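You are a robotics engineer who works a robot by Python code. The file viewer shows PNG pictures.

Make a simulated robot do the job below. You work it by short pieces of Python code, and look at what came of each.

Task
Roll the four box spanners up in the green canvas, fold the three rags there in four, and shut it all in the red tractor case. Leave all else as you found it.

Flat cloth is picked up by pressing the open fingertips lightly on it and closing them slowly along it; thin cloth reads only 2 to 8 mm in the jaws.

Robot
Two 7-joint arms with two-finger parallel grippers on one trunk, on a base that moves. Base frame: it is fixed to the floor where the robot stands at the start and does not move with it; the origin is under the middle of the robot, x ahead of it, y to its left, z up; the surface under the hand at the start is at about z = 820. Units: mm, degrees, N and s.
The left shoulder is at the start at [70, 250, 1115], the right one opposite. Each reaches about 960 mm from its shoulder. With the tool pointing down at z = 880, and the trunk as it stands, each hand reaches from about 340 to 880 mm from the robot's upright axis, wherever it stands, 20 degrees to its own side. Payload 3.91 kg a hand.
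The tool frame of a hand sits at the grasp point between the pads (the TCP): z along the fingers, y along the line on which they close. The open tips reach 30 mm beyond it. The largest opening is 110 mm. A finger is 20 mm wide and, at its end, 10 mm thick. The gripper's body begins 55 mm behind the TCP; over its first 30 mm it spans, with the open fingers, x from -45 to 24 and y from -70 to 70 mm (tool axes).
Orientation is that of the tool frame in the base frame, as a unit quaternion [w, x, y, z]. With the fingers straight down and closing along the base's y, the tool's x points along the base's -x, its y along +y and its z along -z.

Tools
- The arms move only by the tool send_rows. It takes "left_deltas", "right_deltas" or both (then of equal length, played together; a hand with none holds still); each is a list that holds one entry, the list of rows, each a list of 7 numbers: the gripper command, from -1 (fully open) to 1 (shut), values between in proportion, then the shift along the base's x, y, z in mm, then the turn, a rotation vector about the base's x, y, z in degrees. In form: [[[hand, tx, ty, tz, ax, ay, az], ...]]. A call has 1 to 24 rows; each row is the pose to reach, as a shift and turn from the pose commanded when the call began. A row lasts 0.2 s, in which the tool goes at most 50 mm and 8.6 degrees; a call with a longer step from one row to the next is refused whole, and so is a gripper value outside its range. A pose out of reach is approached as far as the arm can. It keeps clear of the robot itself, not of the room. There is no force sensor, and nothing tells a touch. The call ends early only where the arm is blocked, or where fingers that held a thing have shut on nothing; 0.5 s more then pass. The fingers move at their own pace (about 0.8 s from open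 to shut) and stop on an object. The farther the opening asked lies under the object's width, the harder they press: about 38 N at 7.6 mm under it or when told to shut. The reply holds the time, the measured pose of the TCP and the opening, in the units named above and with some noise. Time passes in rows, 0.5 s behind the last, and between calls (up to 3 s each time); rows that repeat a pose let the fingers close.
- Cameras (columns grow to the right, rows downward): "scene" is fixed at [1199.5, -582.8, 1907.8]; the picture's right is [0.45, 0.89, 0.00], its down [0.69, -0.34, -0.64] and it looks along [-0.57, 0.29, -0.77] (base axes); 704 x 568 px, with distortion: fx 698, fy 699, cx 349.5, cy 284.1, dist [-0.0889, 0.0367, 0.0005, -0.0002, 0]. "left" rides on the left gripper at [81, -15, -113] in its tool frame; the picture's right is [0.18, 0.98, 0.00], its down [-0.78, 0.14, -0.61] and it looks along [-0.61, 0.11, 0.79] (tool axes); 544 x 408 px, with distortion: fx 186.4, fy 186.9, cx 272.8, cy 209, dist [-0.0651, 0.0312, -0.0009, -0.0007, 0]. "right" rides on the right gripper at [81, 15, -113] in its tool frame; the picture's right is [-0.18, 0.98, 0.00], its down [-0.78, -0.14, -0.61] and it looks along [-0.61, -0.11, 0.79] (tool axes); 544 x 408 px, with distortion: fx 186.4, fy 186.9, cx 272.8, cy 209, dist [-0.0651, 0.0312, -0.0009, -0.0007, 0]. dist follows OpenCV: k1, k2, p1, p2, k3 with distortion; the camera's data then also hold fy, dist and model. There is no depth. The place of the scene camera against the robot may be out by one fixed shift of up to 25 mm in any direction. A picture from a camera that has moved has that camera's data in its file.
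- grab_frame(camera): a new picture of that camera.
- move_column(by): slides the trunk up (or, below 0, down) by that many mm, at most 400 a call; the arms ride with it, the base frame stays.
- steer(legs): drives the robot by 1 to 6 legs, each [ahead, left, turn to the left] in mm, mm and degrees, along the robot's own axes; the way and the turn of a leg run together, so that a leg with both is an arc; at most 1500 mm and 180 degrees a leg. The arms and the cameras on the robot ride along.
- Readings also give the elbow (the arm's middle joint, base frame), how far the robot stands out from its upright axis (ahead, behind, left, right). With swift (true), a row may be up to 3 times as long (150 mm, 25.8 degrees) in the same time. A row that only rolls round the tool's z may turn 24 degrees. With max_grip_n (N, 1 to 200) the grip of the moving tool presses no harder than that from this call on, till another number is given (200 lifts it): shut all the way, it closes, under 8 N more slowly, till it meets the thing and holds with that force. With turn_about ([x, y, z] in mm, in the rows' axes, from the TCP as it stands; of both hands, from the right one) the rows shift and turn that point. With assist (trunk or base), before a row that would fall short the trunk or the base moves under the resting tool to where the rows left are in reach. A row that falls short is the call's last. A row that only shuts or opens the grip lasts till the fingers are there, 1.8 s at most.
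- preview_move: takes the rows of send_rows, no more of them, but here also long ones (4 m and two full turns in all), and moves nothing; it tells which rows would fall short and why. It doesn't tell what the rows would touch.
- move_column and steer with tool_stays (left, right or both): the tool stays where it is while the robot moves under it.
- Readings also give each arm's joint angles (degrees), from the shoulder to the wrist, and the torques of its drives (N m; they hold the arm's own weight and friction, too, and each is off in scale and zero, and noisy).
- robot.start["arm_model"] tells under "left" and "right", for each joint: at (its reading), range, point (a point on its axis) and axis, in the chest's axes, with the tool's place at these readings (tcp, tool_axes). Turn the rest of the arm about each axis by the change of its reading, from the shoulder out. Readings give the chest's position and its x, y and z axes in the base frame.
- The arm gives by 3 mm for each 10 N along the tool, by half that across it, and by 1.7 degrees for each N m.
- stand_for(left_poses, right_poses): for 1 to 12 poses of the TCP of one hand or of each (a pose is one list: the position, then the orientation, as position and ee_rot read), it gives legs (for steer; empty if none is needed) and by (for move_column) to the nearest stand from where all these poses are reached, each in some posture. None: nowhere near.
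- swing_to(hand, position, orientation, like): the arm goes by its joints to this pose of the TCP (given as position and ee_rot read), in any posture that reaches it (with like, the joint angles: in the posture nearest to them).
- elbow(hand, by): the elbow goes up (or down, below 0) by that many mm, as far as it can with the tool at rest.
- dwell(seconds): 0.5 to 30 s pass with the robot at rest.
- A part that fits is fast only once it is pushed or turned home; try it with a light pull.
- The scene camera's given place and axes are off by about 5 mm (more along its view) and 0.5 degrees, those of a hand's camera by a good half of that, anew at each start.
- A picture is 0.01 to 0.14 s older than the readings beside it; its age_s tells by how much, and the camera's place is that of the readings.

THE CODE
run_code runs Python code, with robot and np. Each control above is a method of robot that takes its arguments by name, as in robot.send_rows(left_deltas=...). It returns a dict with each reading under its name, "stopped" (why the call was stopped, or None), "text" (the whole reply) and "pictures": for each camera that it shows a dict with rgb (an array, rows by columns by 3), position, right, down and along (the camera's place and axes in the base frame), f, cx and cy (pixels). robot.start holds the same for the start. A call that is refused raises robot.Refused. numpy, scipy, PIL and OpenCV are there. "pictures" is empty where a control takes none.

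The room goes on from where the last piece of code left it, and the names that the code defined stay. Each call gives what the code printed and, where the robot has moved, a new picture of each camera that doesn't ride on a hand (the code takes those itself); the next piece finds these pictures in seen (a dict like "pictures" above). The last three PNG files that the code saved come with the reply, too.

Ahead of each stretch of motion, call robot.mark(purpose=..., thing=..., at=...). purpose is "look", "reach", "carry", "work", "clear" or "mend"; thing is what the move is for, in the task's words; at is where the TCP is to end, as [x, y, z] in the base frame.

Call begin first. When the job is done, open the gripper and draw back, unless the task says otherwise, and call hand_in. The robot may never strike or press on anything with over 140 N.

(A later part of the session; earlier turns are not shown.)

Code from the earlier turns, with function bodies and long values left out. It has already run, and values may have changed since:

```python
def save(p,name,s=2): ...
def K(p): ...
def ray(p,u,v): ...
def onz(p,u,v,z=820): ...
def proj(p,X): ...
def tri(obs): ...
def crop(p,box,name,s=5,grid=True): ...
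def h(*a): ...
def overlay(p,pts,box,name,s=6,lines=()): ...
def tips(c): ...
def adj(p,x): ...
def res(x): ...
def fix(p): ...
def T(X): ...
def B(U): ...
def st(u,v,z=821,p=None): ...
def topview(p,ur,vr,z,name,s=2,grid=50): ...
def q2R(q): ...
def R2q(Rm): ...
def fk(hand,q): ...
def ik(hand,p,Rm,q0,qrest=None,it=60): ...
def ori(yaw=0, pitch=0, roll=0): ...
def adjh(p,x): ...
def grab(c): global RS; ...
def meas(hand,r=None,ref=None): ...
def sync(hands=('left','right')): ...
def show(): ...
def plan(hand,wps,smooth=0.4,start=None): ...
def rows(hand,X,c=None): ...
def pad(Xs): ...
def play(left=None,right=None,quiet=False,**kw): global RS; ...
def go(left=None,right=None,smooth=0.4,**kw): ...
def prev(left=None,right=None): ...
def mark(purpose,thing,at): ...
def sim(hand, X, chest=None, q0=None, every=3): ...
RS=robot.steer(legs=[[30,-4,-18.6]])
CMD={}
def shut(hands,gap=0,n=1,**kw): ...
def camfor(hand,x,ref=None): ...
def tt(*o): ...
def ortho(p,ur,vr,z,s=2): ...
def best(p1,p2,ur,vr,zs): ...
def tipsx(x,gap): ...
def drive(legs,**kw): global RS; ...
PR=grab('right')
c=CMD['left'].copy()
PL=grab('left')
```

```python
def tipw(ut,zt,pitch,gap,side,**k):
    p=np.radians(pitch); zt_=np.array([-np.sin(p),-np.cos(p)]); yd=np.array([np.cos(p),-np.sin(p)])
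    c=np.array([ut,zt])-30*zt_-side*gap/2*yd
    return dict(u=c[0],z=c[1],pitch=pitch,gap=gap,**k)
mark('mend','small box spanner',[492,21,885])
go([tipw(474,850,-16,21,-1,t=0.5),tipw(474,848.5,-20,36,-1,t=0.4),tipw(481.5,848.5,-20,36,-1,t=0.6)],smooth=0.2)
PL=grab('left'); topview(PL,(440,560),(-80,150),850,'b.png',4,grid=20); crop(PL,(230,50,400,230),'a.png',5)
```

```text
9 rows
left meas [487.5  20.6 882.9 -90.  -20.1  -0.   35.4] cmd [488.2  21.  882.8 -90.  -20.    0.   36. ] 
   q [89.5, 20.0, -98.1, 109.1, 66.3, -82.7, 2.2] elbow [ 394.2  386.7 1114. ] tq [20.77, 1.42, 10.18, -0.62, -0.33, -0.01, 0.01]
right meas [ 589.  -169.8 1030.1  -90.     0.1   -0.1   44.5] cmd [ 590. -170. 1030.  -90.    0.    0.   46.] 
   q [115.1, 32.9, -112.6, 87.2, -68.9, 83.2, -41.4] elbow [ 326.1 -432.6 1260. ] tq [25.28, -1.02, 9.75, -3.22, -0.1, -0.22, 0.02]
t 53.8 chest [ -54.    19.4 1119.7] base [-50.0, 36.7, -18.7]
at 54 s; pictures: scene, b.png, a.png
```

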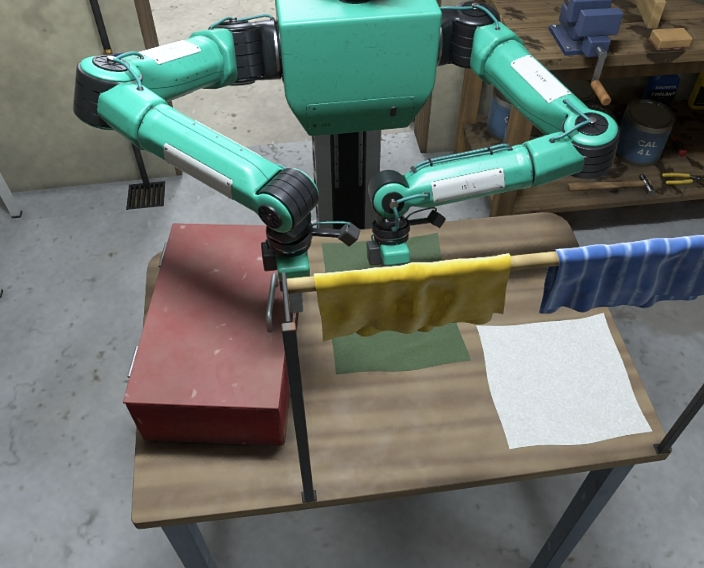

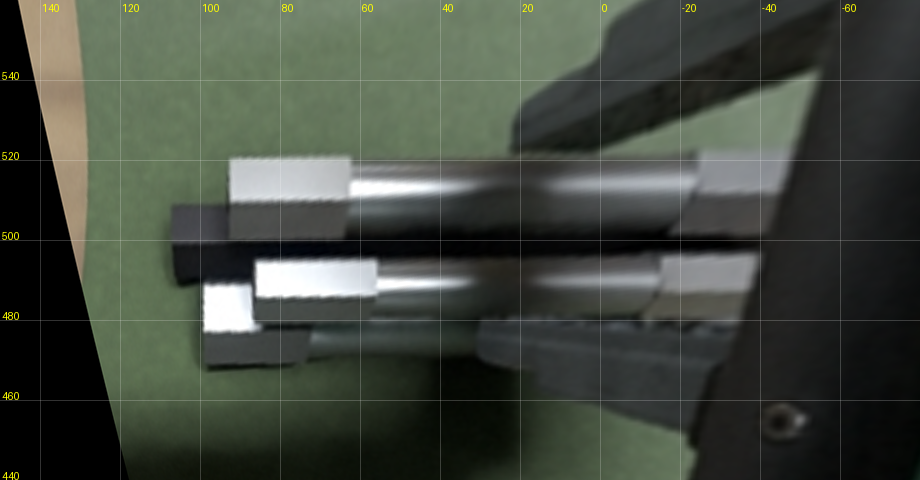

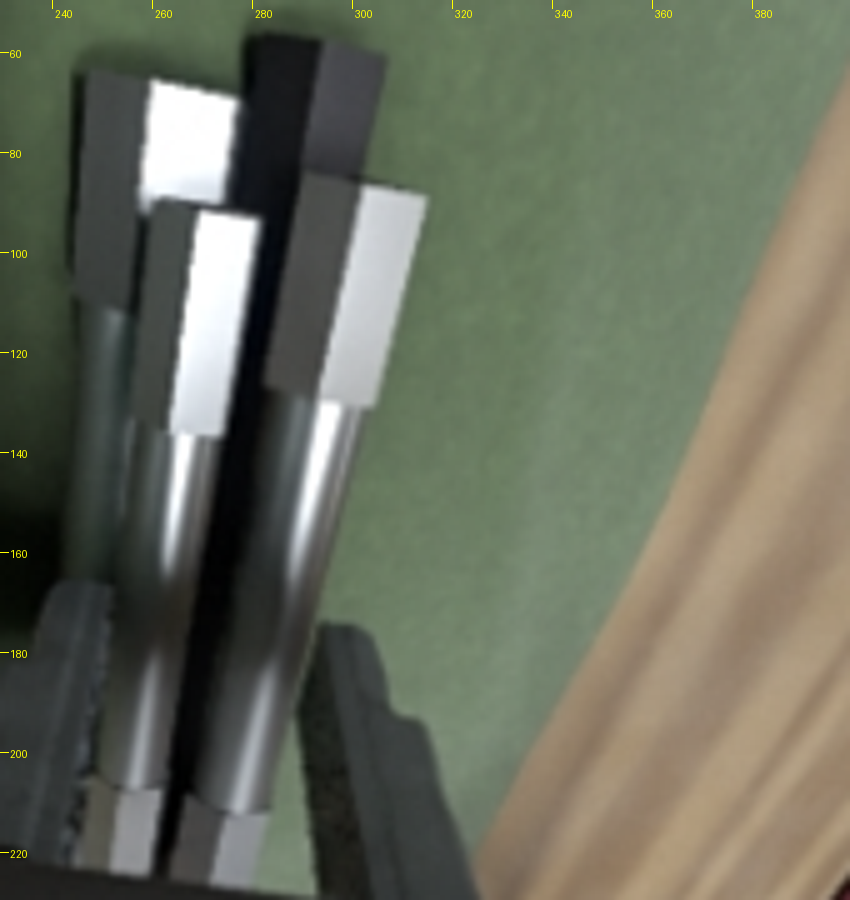

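```python
XL=plan('left',[dict(u=478,z=912,sp=90),dict(u=560,v=100,z=915,pitch=-3,gap=44),dict(u=612,v=118,z=875,pitch=3,sp=130)])
XR=plan('right',[dict(t=0.6),dict(u=608,v=-90,z=1000,gap=44),dict(u=614,v=-80,z=875,pitch=3,sp=150)])
mark('reach','green canvas',XL[-1])
play(XL,XR)
PL,PR=grab('left'),grab('right')
topview(PL,(440,700),(-60,200),818,'a.png',3,grid=20); topview(PR,(440,700),(-160,60),817,'b.png',3,grid=20)
```

```text
12 rows
left meas [611.1 118.2 875.7 -90.2   2.8   0.   42.3] cmd [612. 118. 875. -90.   3.   0.  44.] 
   q [87.1, 23.2, -93.1, 77.8, 90.4, -86.8, -35.5] elbow [ 386.8  408.9 1100.1] tq [25.25, 1.52, 9.66, -0.68, 0.09, -0.17, 0.03]
right meas [613.  -79.3 875.5 -89.9   2.8   0.   44.5] cmd [614. -80. 875. -90.   3.   0.  44.] 
   q [100.4, 19.7, -115.0, 77.1, -72.9, 73.2, -38.1] elbow [ 388.4 -348.3 1180.1] tq [27.74, 1.26, 9.23, -2.49, -0.11, -0.2, -0.02]
t 56.6 chest [ -53.6   19.7 1119.3] base [-50.0, 36.7, -18.7]
at 57 s; pictures: scene, a.png, b.png
```

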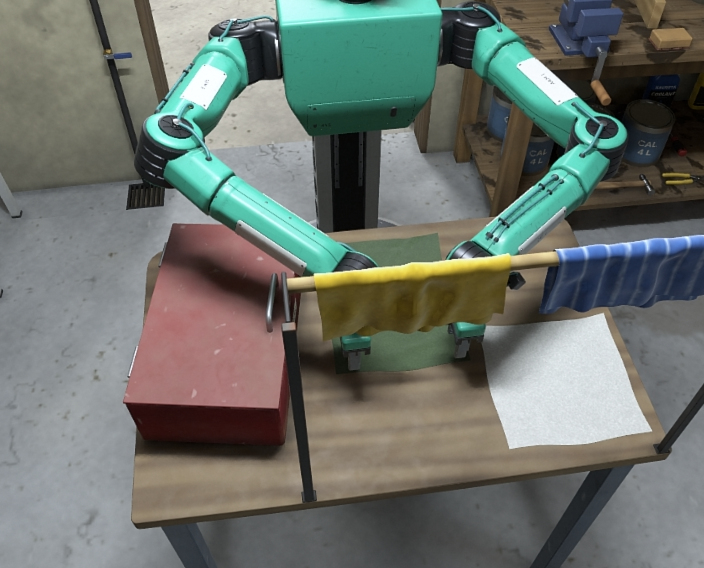

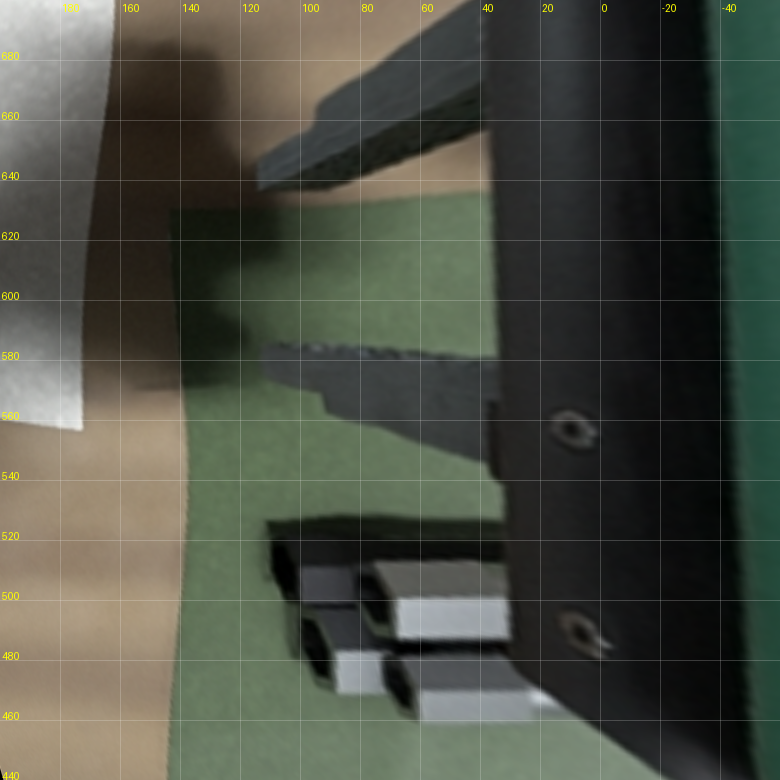

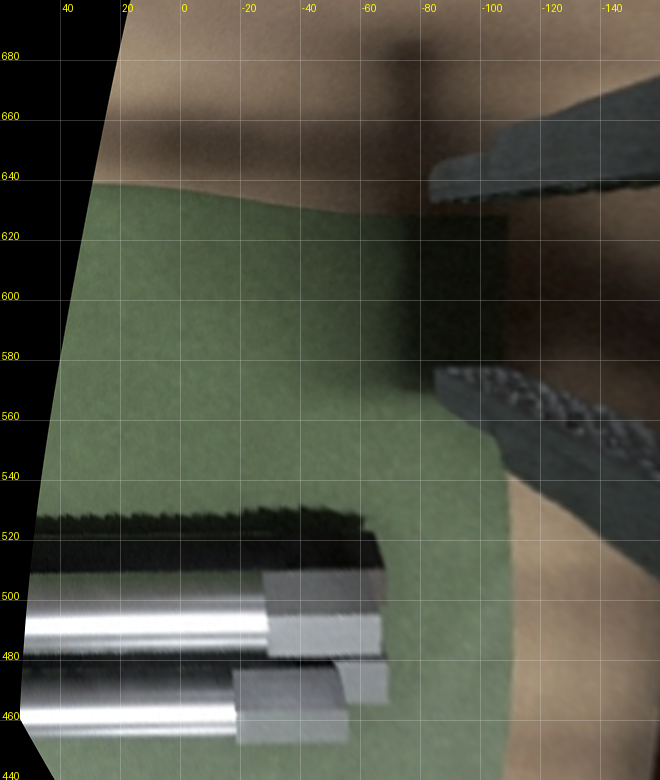

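```python
go([dict(u=615.3,z=855,sp=60),dict(z=846,sp=20)],[dict(u=613,z=855,sp=60),dict(z=845,sp=22)],smooth=0.2)
```

```text
5 rows
left meas [614.6 118.3 847.1 -90.2   2.8   0.   42.3] cmd [615.3 118.  846.  -90.    3.    0.   44. ] 
   q [84.7, 22.6, -93.6, 76.2, 88.6, -84.9, -36.4] elbow [ 387.5  403.6 1084.1] tq [24.62, 1.6, 9.55, -0.74, 0.04, -0.06, 0.09]
right meas [611.9 -79.4 846.2 -89.8   2.8   0.   44.5] cmd [613. -80. 845. -90.   3.   0.  44.] 
   q [97.9, 19.3, -115.7, 76.6, -74.5, 71.1, -37.8] elbow [ 390.9 -346.4 1164.1] tq [26.79, 1.25, 8.51, -1.81, -0.09, -0.2, 0.03]
t 58.1 chest [ -53.8   19.8 1119.4] base [-50.0, 36.7, -18.7]
at 58 s; pictures: scene
```

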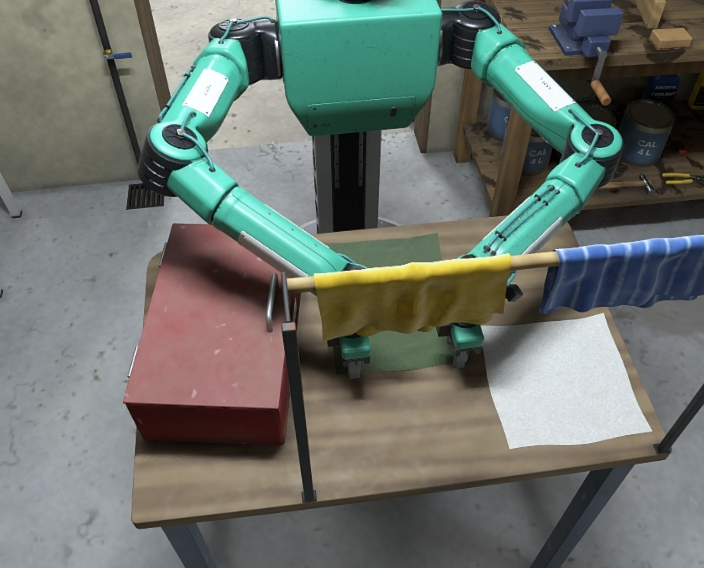

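```python
def step(**dz):
    X={}
    for hd,d in dz.items():
        c=CMD[hd].copy(); c[2]+=d; X[hd]=c[None]
    return play(**X)
step(left=-2,right=-2)
def closing(hand,still=0,stepmm=5,n=None,dz=0,dpitch=0):
    """rows that shut slowly. still=-1/+1: the finger on that side of the tool's y stays in place"""
    c=CMD[hand].copy(); g0=RS[hand+'_finger_gap']; n=n or int(np.ceil(g0/stepmm)); yd=ori(*c[3:6])[:,1].copy(); yd[2]=0; out=[]
    for k in range(1,n+1):
        g=g0*(1-k/n); x=c.copy(); x[6]=g
        x[:3]+=still*yd*(g0-max(g,4))/2; x[2]+=dz*k/n; x[4]+=dpitch*k/n; out.append(x)
    return np.array(out)
lag=[meas(hd)[2]-CMD[hd][2] for hd in('left','right')]; print(lag)
if min(lag)>1.8:
    mark('work','green canvas',[596,118,845])
    play(closing('left',-1,n=9),closing('right',-1,n=9),max_grip_n=30)
    PL,PR=grab('left'),grab('right'); save(PL,'left.png'); save(PR,'right.png')
```

```text
1 rows
left meas [614.6 118.3 847.  -90.2   2.7  -0.   42.3] cmd [615.3 118.  844.  -90.    3.    0.   44. ] 
   q [84.7, 22.6, -93.6, 76.2, 88.6, -84.8, -36.3] elbow [ 387.5  403.6 1084.1] tq [22.34, 0.05, 8.52, -0.76, 0.21, 0.22, 0.05]
right meas [611.9 -79.4 846.1 -89.9   2.7   0.1  44.5] cmd [613. -80. 843. -90.   3.   0.  44.] 
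   q [97.9, 19.3, -115.7, 76.6, -74.6, 71.0, -37.8] elbow [ 390.9 -346.4 1164.1] tq [25.02, -0.38, 7.86, -1.83, 0.04, -0.47, 0.07]
t 58.3 chest [ -54.1   19.8 1119.4] base [-50.0, 36.7, -18.7]
[np.float64(2.9999999999998863), np.float64(3.099999999999909)]
9 rows
left meas [595.4 117.3 847.3 -90.    2.9  -0.2   1.9] cmd [596.2 118.  844.  -90.    3.    0.    0. ] 
   q [85.4, 24.2, -94.8, 80.5, 89.4, -84.1, -33.4] elbow [ 384.1  413.9 1087. ] tq [20.58, 2.51, 6.54, -1.13, -0.01, -0.41, 0.05]
right meas [592.  -79.1 845.8 -90.    3.    0.    1.9] cmd [592.8 -80.  843.  -90.    3.    0.    0. ] 
   q [99.4, 20.3, -117.2, 81.0, -74.2, 69.7, -35.1] elbow [ 388.  -353.7 1172. ] tq [24.13, 0.23, 7.3, -1.61, 0.05, 0.0, -0.01]
t 61.0 chest [ -54.9   19.6 1118.3] base [-50.0, 36.7, -18.7]
at 61 s; pictures: scene, left.png, right.png
```

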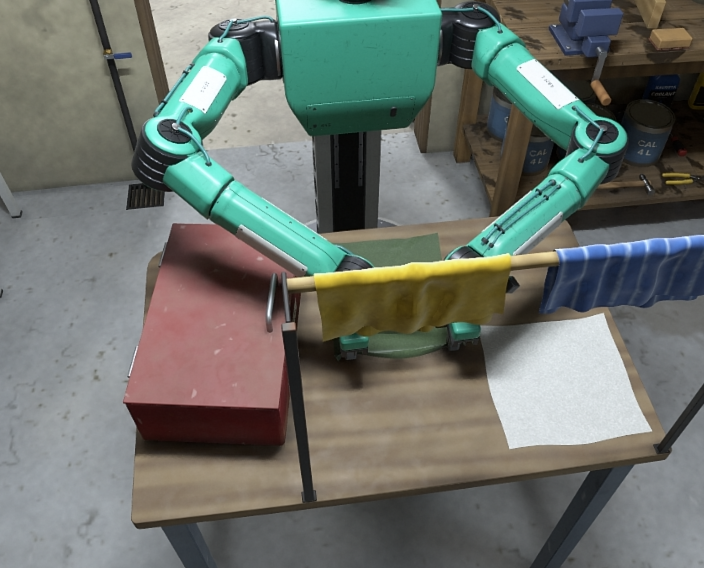

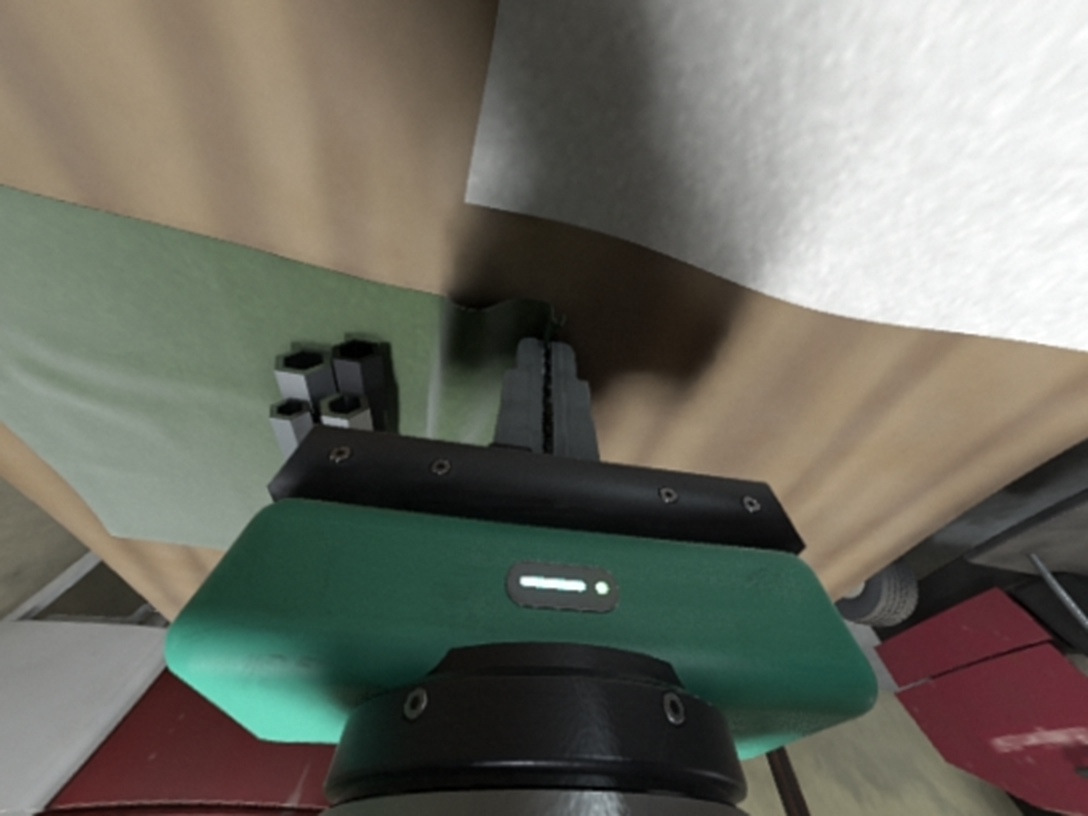

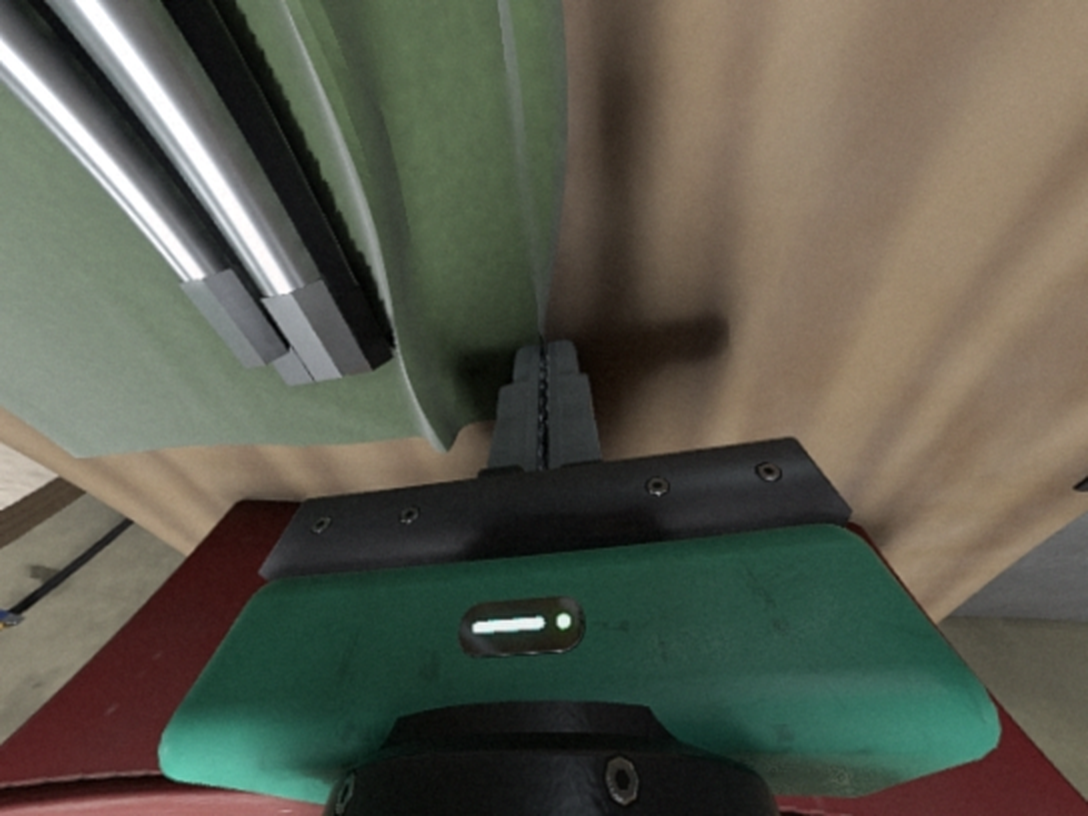

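```python
def cropg(p,box,name,s=6,g=0.6):
    q=dict(p); q['rgb']=(255*(p['rgb']/255.)**g).astype('u1'); crop(q,box,name,s)
cropg(PL,(190,120,320,230),'a.png',8,0.5); cropg(PR,(170,60,320,240),'b.png',6); cropg(grab('scene'),(320,310,500,385),'c.png',7)
```

```text
at 61 s; pictures: a.png, b.png, c.png
```

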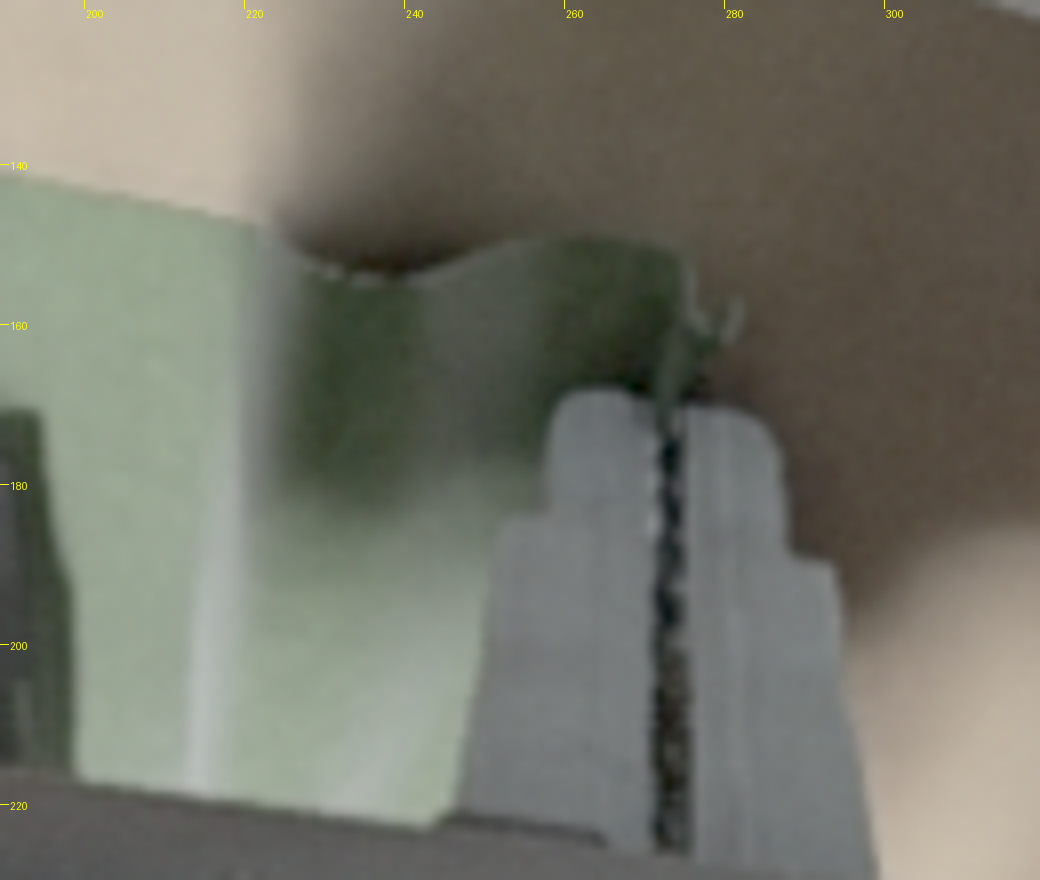

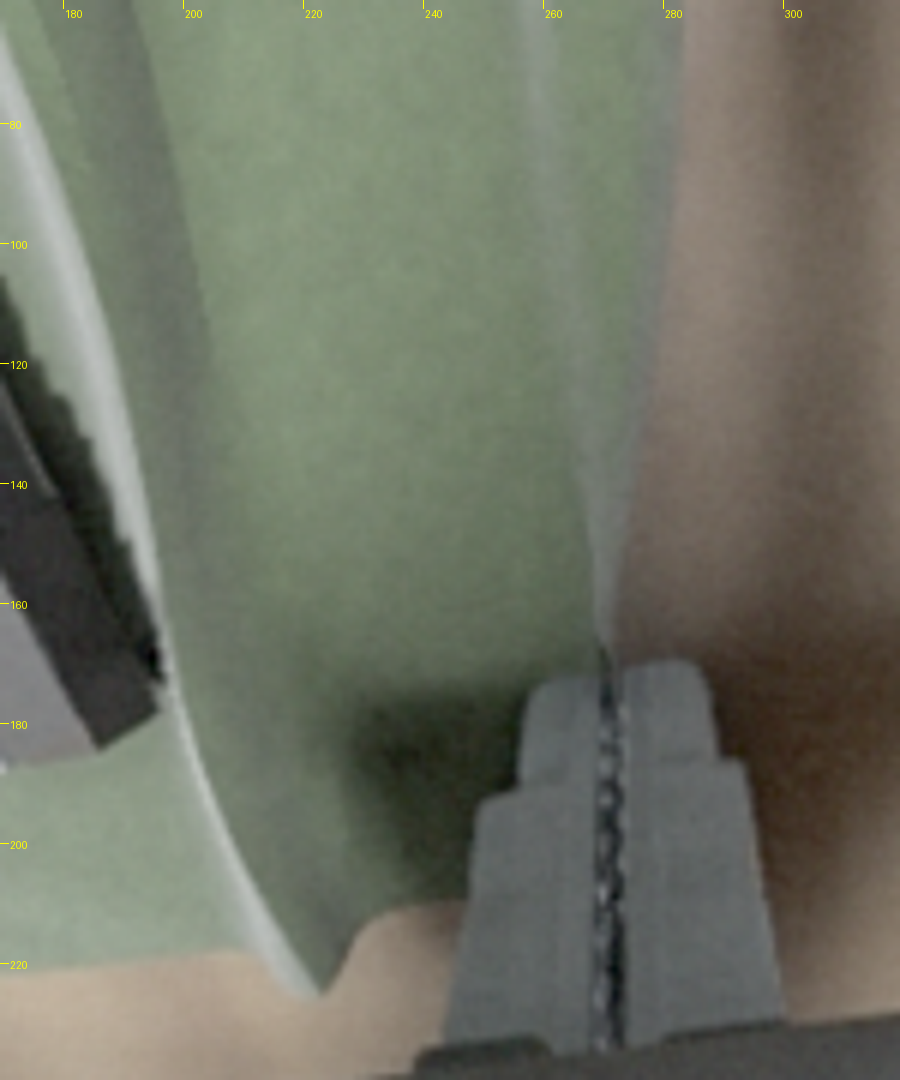

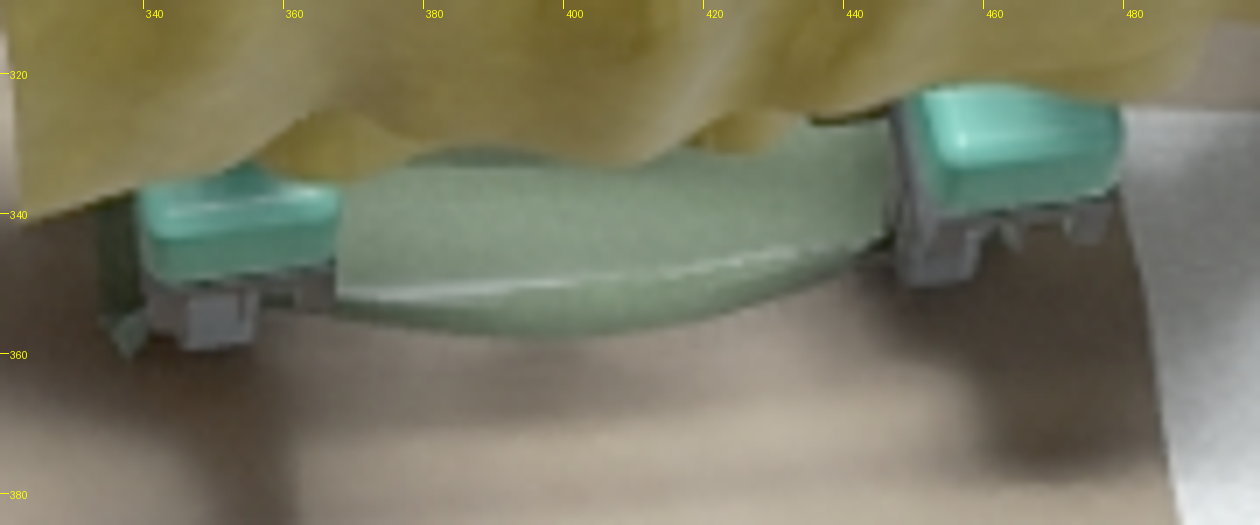

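```python
def arc(pts,du=0,dz=0,sp=70):
    out=[]
    for (u,z,p) in pts:
        w=tipw(u+du,z+dz,p,0,0,sp=sp); out.append(w)
    return out
pts=[(592,830,0),(578,862,-10),(552,885,-22),(520,892,-34),(492,882,-44),(475,861,-50)]
XL=plan('left',arc(pts)); XR=plan('right',arc(pts,1,-1))
sim('left',XL,every=5); sim('right',XR,every=5); prev(XL,XR)
mark('work','green canvas',XL[-1])
play(XL,XR)
PL,PR=grab('left'),grab('right'); save(PL,'left.png'); save(PR,'right.png')
```

```text
[595.3 118.  847.5 -90.    2.3   0. ] q [ 85.  24. -95.  80.  89. -84. -34.] err 0.0 elbow [ 384.  413. 1087.]
[559.  118.  900.7 -90.  -15.2   0. ] q [ 91.  31. -96. 101.  75. -79. -18.] err 0.0 elbow [ 365.  457. 1121.]
[493.7 118.  912.8 -90.  -37.    0. ] q [  92.   35. -101.  123.   48.  -82.    4.] err 0.0 elbow [ 351.  482. 1125.]
[452.  118.  880.3 -90.  -50.    0. ] q [  86.   33. -109.  132.   25.  -90.   17.] err 0.0 elbow [ 355.  474. 1092.]
[592.8 -80.  846.7 -90.    2.3   0. ] q [  99.   20. -117.   81.  -75.   69.  -35.] err 0.0 elbow [ 388. -352. 1171.]
[559.6 -80.  900.  -90.  -15.3   0. ] q [ 109.   25. -121.  101.  -92.   60.  -15.] err 0.0 elbow [ 362. -385. 1233.]
[494.2 -80.  911.6 -90.  -37.1   0. ] q [ 114.   27. -126.  123. -126.   64.   19.] err 0.0 elbow [ 349. -394. 1257.]
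[453.  -80.  879.3 -90.  -50.    0. ] q [ 107.   23. -130.  132. -149.   78.   37.] err 0.0 elbow [ 371. -374. 1219.]
every row is in reach
16 rows
left meas [451.4 117.9 880.7 -90.3 -49.7  -0.2   1.9] cmd [452.  118.  880.3 -90.  -50.    0.    0. ] 
   q [86.0, 33.8, -107.8, 132.6, 24.9, -90.4, 16.5] elbow [ 353.7  475.9 1088.9] tq [17.99, 2.57, 8.14, 0.49, -0.57, -0.44, 0.05]
right meas [452.8 -79.9 880.4 -90.  -50.    0.1   1.9] cmd [453.  -80.  879.3 -90.  -50.    0.    0. ] 
   q [106.8, 23.6, -129.4, 132.3, -149.2, 79.7, 36.2] elbow [ 370.6 -377.4 1215. ] tq [20.87, 1.16, 6.86, 0.35, -0.64, 0.43, 0.0]
t 65.4 chest [ -54.8   20.  1118.8] base [-50.0, 36.7, -18.7]
at 65 s; pictures: scene, left.png, right.png
```

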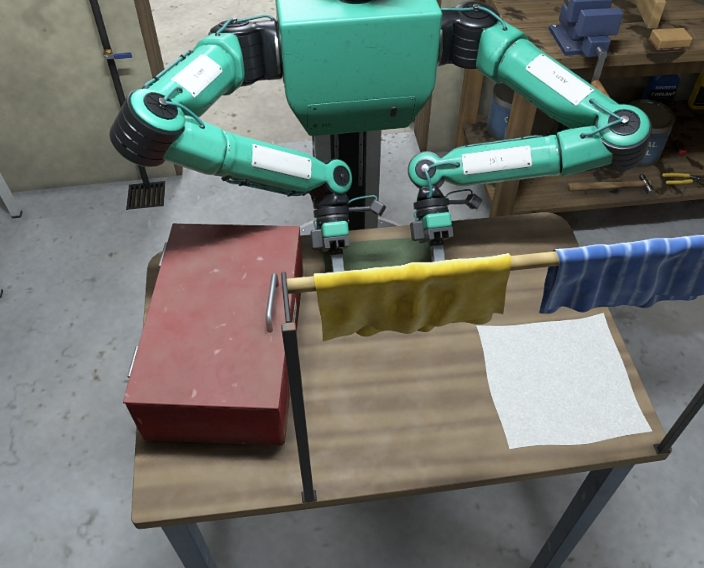

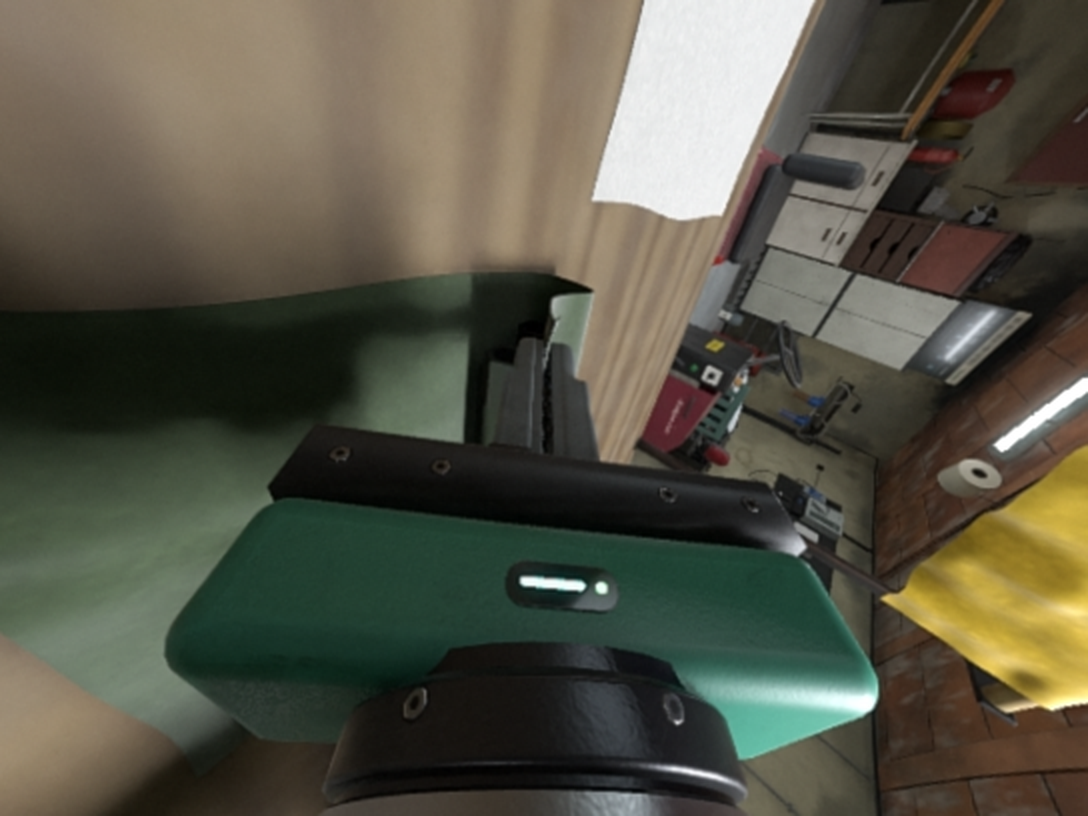

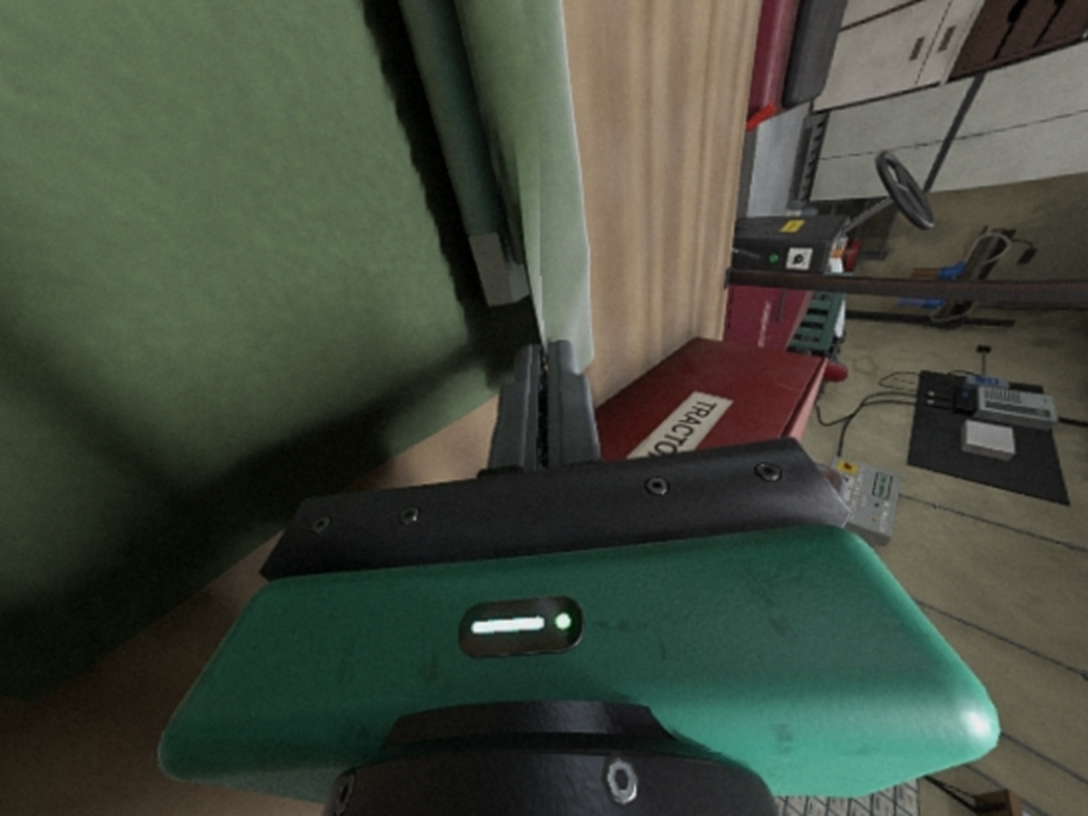

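```python
cropg(PL,(210,115,320,230),'a.png',8,0.5); cropg(PR,(170,0,320,240),'b.png',4)
for uv in [(593,291),(555,273),(553,300),(548,338)]:
    o,d=ray(PL,*h(*uv)); o=T(o); d=T(d); print(uv,o+d*(141-o[1])/d[1])
```

```text
(593, 291) [511.  141.  856.7]
(555, 273) [512.3 141.  831.7]
(553, 300) [482.  141.  855.1]
(548, 338) [452.1 141.  877.2]
at 65 s; pictures: a.png, b.png
```

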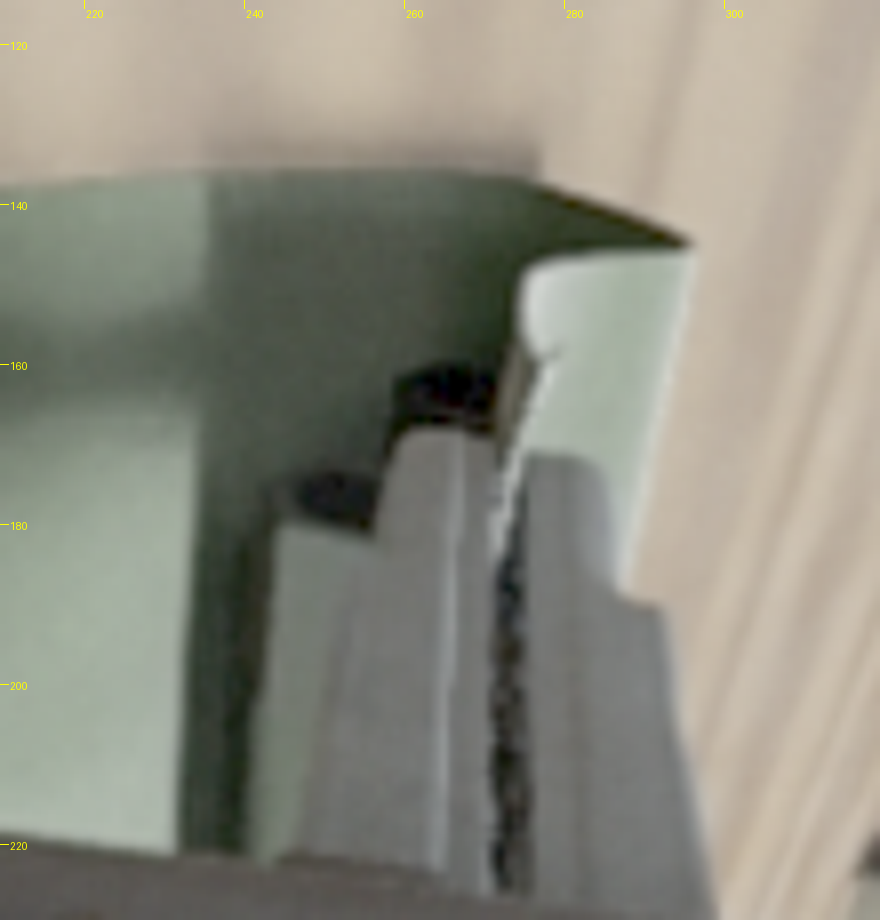

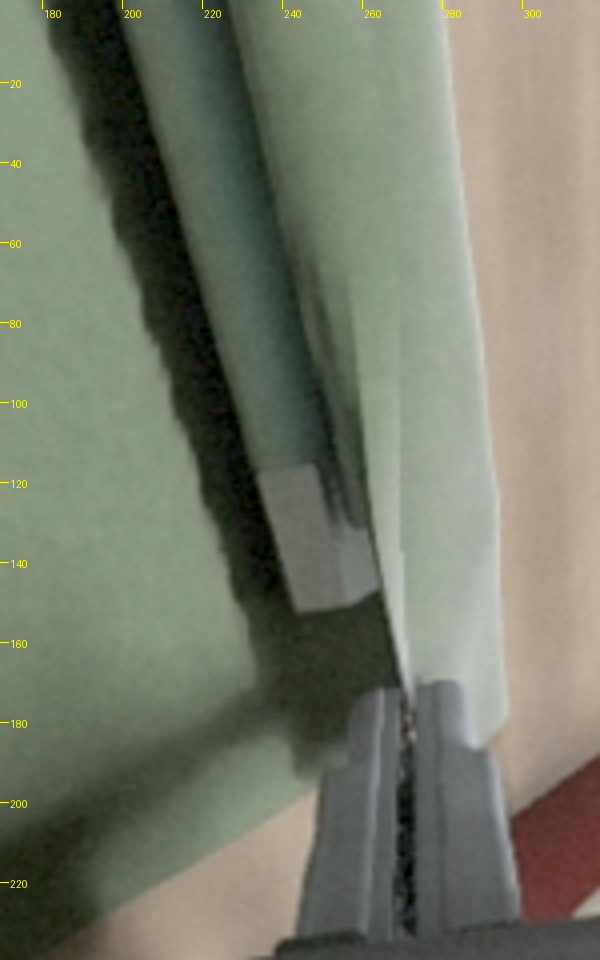

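```python
def rel(du): return [dict(gap=22,t=0.4),dict(u=425+du,z=895,pitch=-45,gap=30,sp=70),dict(u=360+du,z=900,pitch=-12,gap=44)]
mark('clear','green canvas',[360,118,900])
go(rel(0),rel(1),smooth=0.3)
PL,PR=grab('left'),grab('right'); save(PL,'left.png'); save(PR,'right.png')
```

```text
10 rows
left meas [358.7 117.9 901.2 -90.  -11.9  -0.2  42.7] cmd [360. 118. 900. -90. -12.   0.  44.] 
   q [87.8, 35.9, -94.2, 133.6, 72.9, -88.8, 8.5] elbow [ 347.7  487.2 1108.1] tq [17.62, 1.07, 8.27, 0.16, -0.2, -0.26, 0.08]
right meas [360.4 -79.7 901.4 -89.9 -11.9   0.1  42.5] cmd [361. -80. 900. -90. -12.   0.  44.] 
   q [112.8, 29.3, -119.6, 133.2, -100.1, 65.9, 13.4] elbow [ 343.3 -411.9 1251.8] tq [19.77, 0.06, 7.58, -0.91, -0.35, -0.07, 0.03]
t 68.1 chest [ -54.5   20.  1122.1] base [-50.0, 36.7, -18.7]
at 68 s; pictures: scene, left.png, right.png
```

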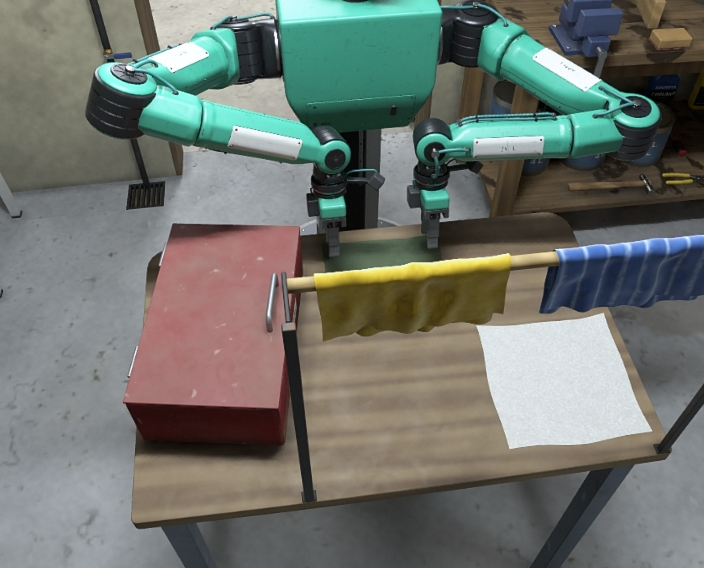

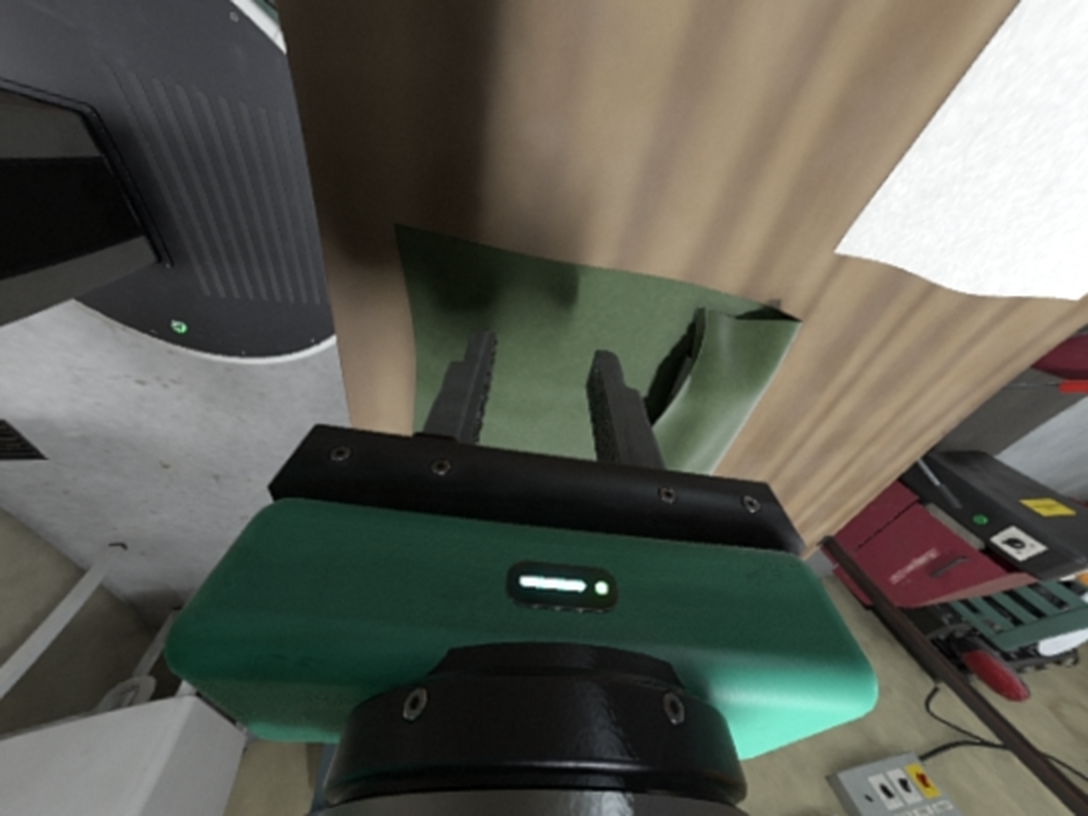

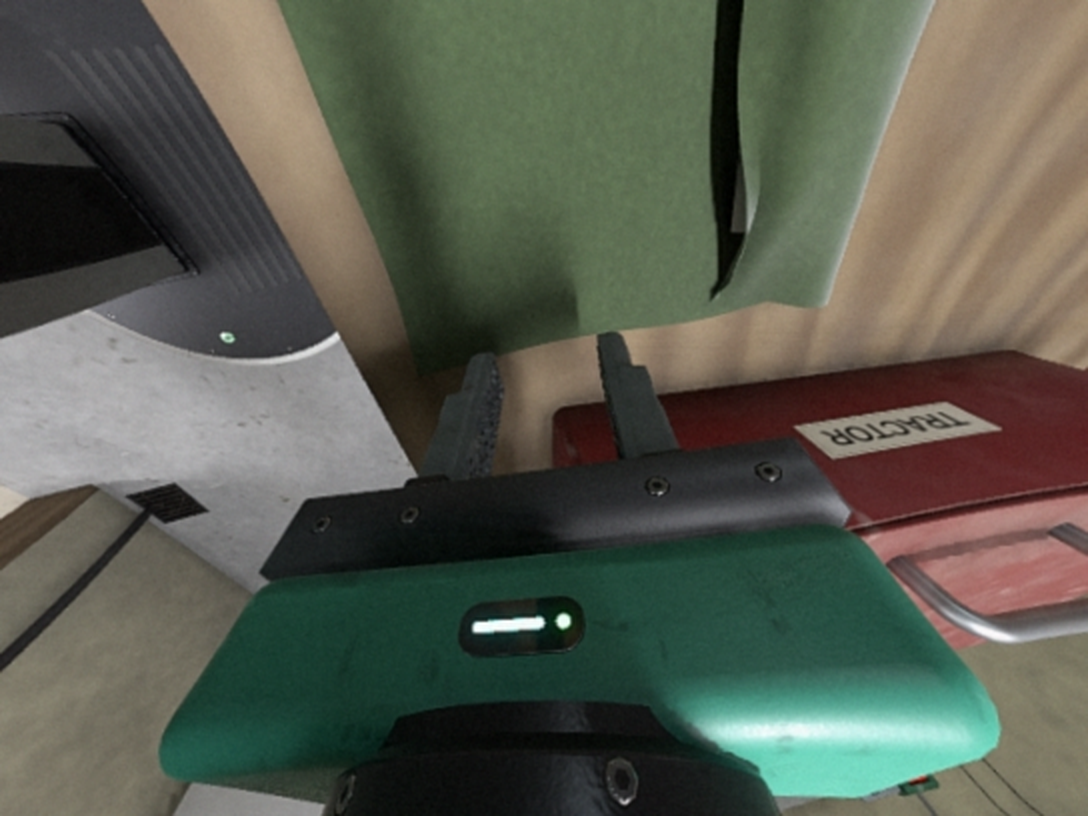

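```python
topview(PL,(260,560),(-20,200),817.5,'a.png',3,grid=20); topview(PR,(260,560),(-160,60),816.5,'b.png',3,grid=20)
```

```text
at 68 s; pictures: a.png, b.png
```

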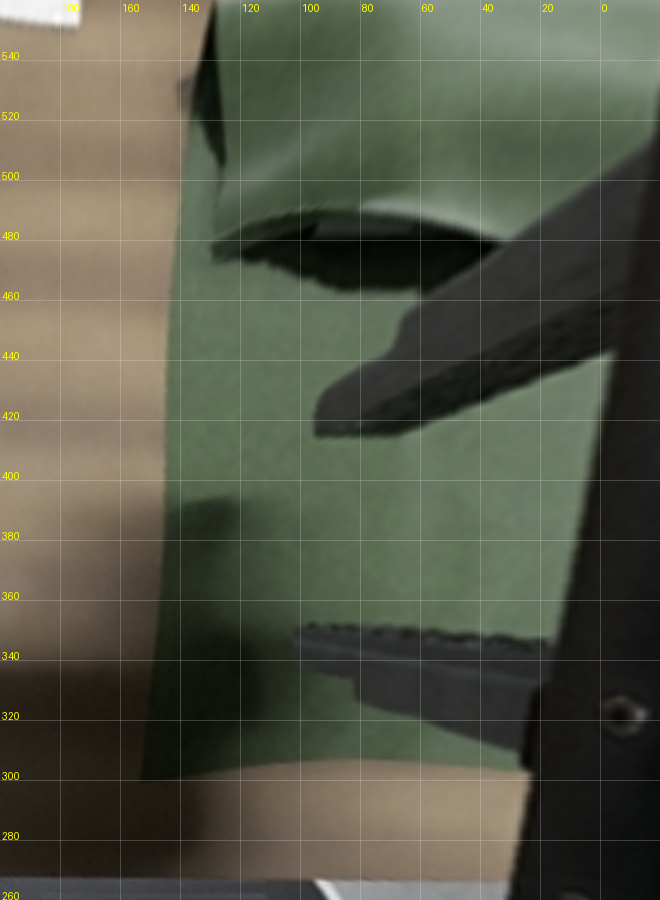

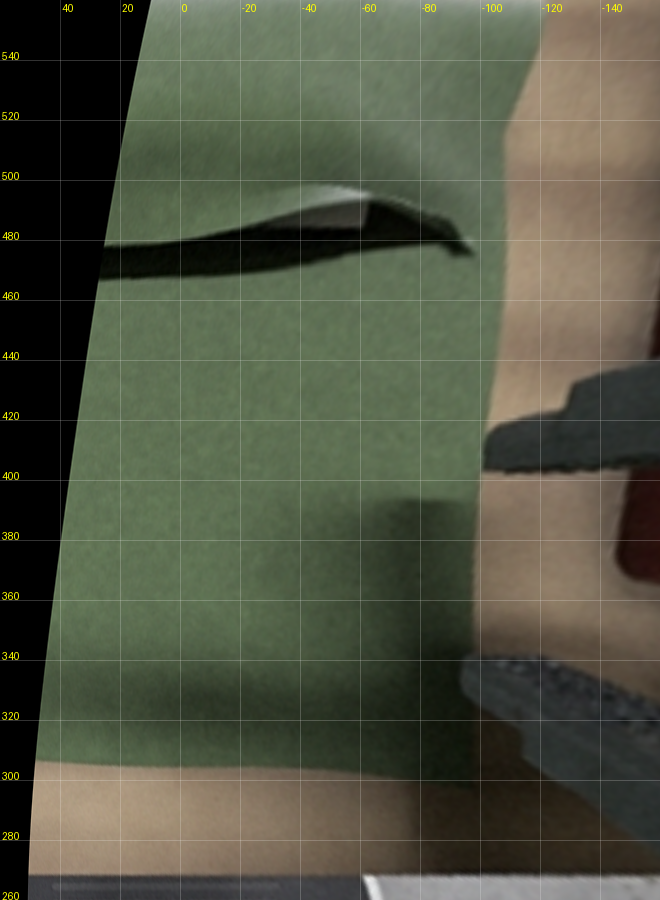

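```python
mark('reach','green canvas',[321,126,846])
go([dict(u=323,v=126,z=868,pitch=-2,sp=110),dict(u=321.5,z=853,sp=60),dict(z=844.5,sp=22)],[dict(u=321,v=-71,z=868,pitch=-2,sp=110),dict(u=319.5,z=853,sp=60),dict(z=843.5,sp=24)],smooth=0.3)
lag=[meas(hd)[2]-CMD[hd][2] for hd in('left','right')]; print(lag)
```

```text
8 rows
left meas [320.6 126.1 850.  -90.   -2.    0.1  42.3] cmd [321.5 126.  844.5 -90.   -2.    0.   44. ] 
   q [81.9, 37.0, -96.9, 133.6, 75.0, -86.4, 7.5] elbow [ 340.   494.4 1071. ] tq [12.43, 1.31, 3.83, 0.52, 0.16, 0.01, 0.03]
right meas [318.6 -71.1 848.2 -89.9  -1.7  -0.1  42.2] cmd [319.5 -71.  843.5 -90.   -2.    0.   44. ] 
   q [106.1, 26.5, -121.5, 132.3, -97.5, 63.1, 13.8] elbow [ 363.7 -394.5 1211. ] tq [16.23, -0.4, 5.13, 0.47, -0.09, -0.62, -0.01]
t 69.8 chest [ -55.9   19.7 1120.2] base [-50.0, 36.7, -18.7]
[np.float64(5.499999999999886), np.float64(4.699999999999932)]
at 70 s; pictures: scene
```

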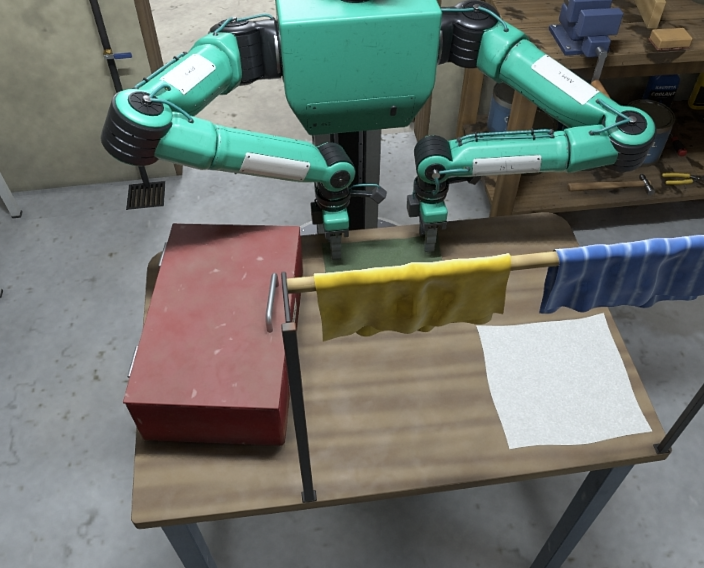

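```python
def pinch(hands,still,press=2.7,n=9,force=30):
    X={}
    for i,hd in enumerate(hands):
        x=closing(hd,still[i] if hasattr(still,'__len__') else still,n=n); x[:,2]=meas(hd)[2]-press; X[hd]=x
    return play(**X,max_grip_n=force)
mark('work','green canvas',[340,126,847])
pinch(['left','right'],1)
PL,PR=grab('left'),grab('right'); cropg(PL,(200,100,380,230),'a.png',6,0.6); cropg(PR,(200,40,380,240),'b.png',5)
```

```text
9 rows
left meas [339.3 125.9 849.8 -90.2  -2.3  -0.3   1.9] cmd [340.6 126.  847.3 -90.   -2.    0.    0. ] 
   q [83.0, 37.3, -97.0, 131.1, 75.9, -85.1, 4.7] elbow [ 339.5  495.4 1076. ] tq [15.07, 3.29, 6.06, 0.31, 0.11, -0.03, 0.18]
right meas [337.7 -70.9 847.9 -89.9  -2.2   0.1   1.9] cmd [338.6 -71.  845.5 -90.   -2.    0.    0. ] 
   q [106.7, 26.9, -121.8, 129.9, -96.4, 62.5, 10.8] elbow [ 362.1 -396.2 1213. ] tq [19.1, 0.69, 5.66, -0.1, -0.11, 0.17, 0.01]
t 72.5 chest [ -55.7   20.1 1118.3] base [-50.0, 36.7, -18.7]
at 72 s; pictures: scene, a.png, b.png
```

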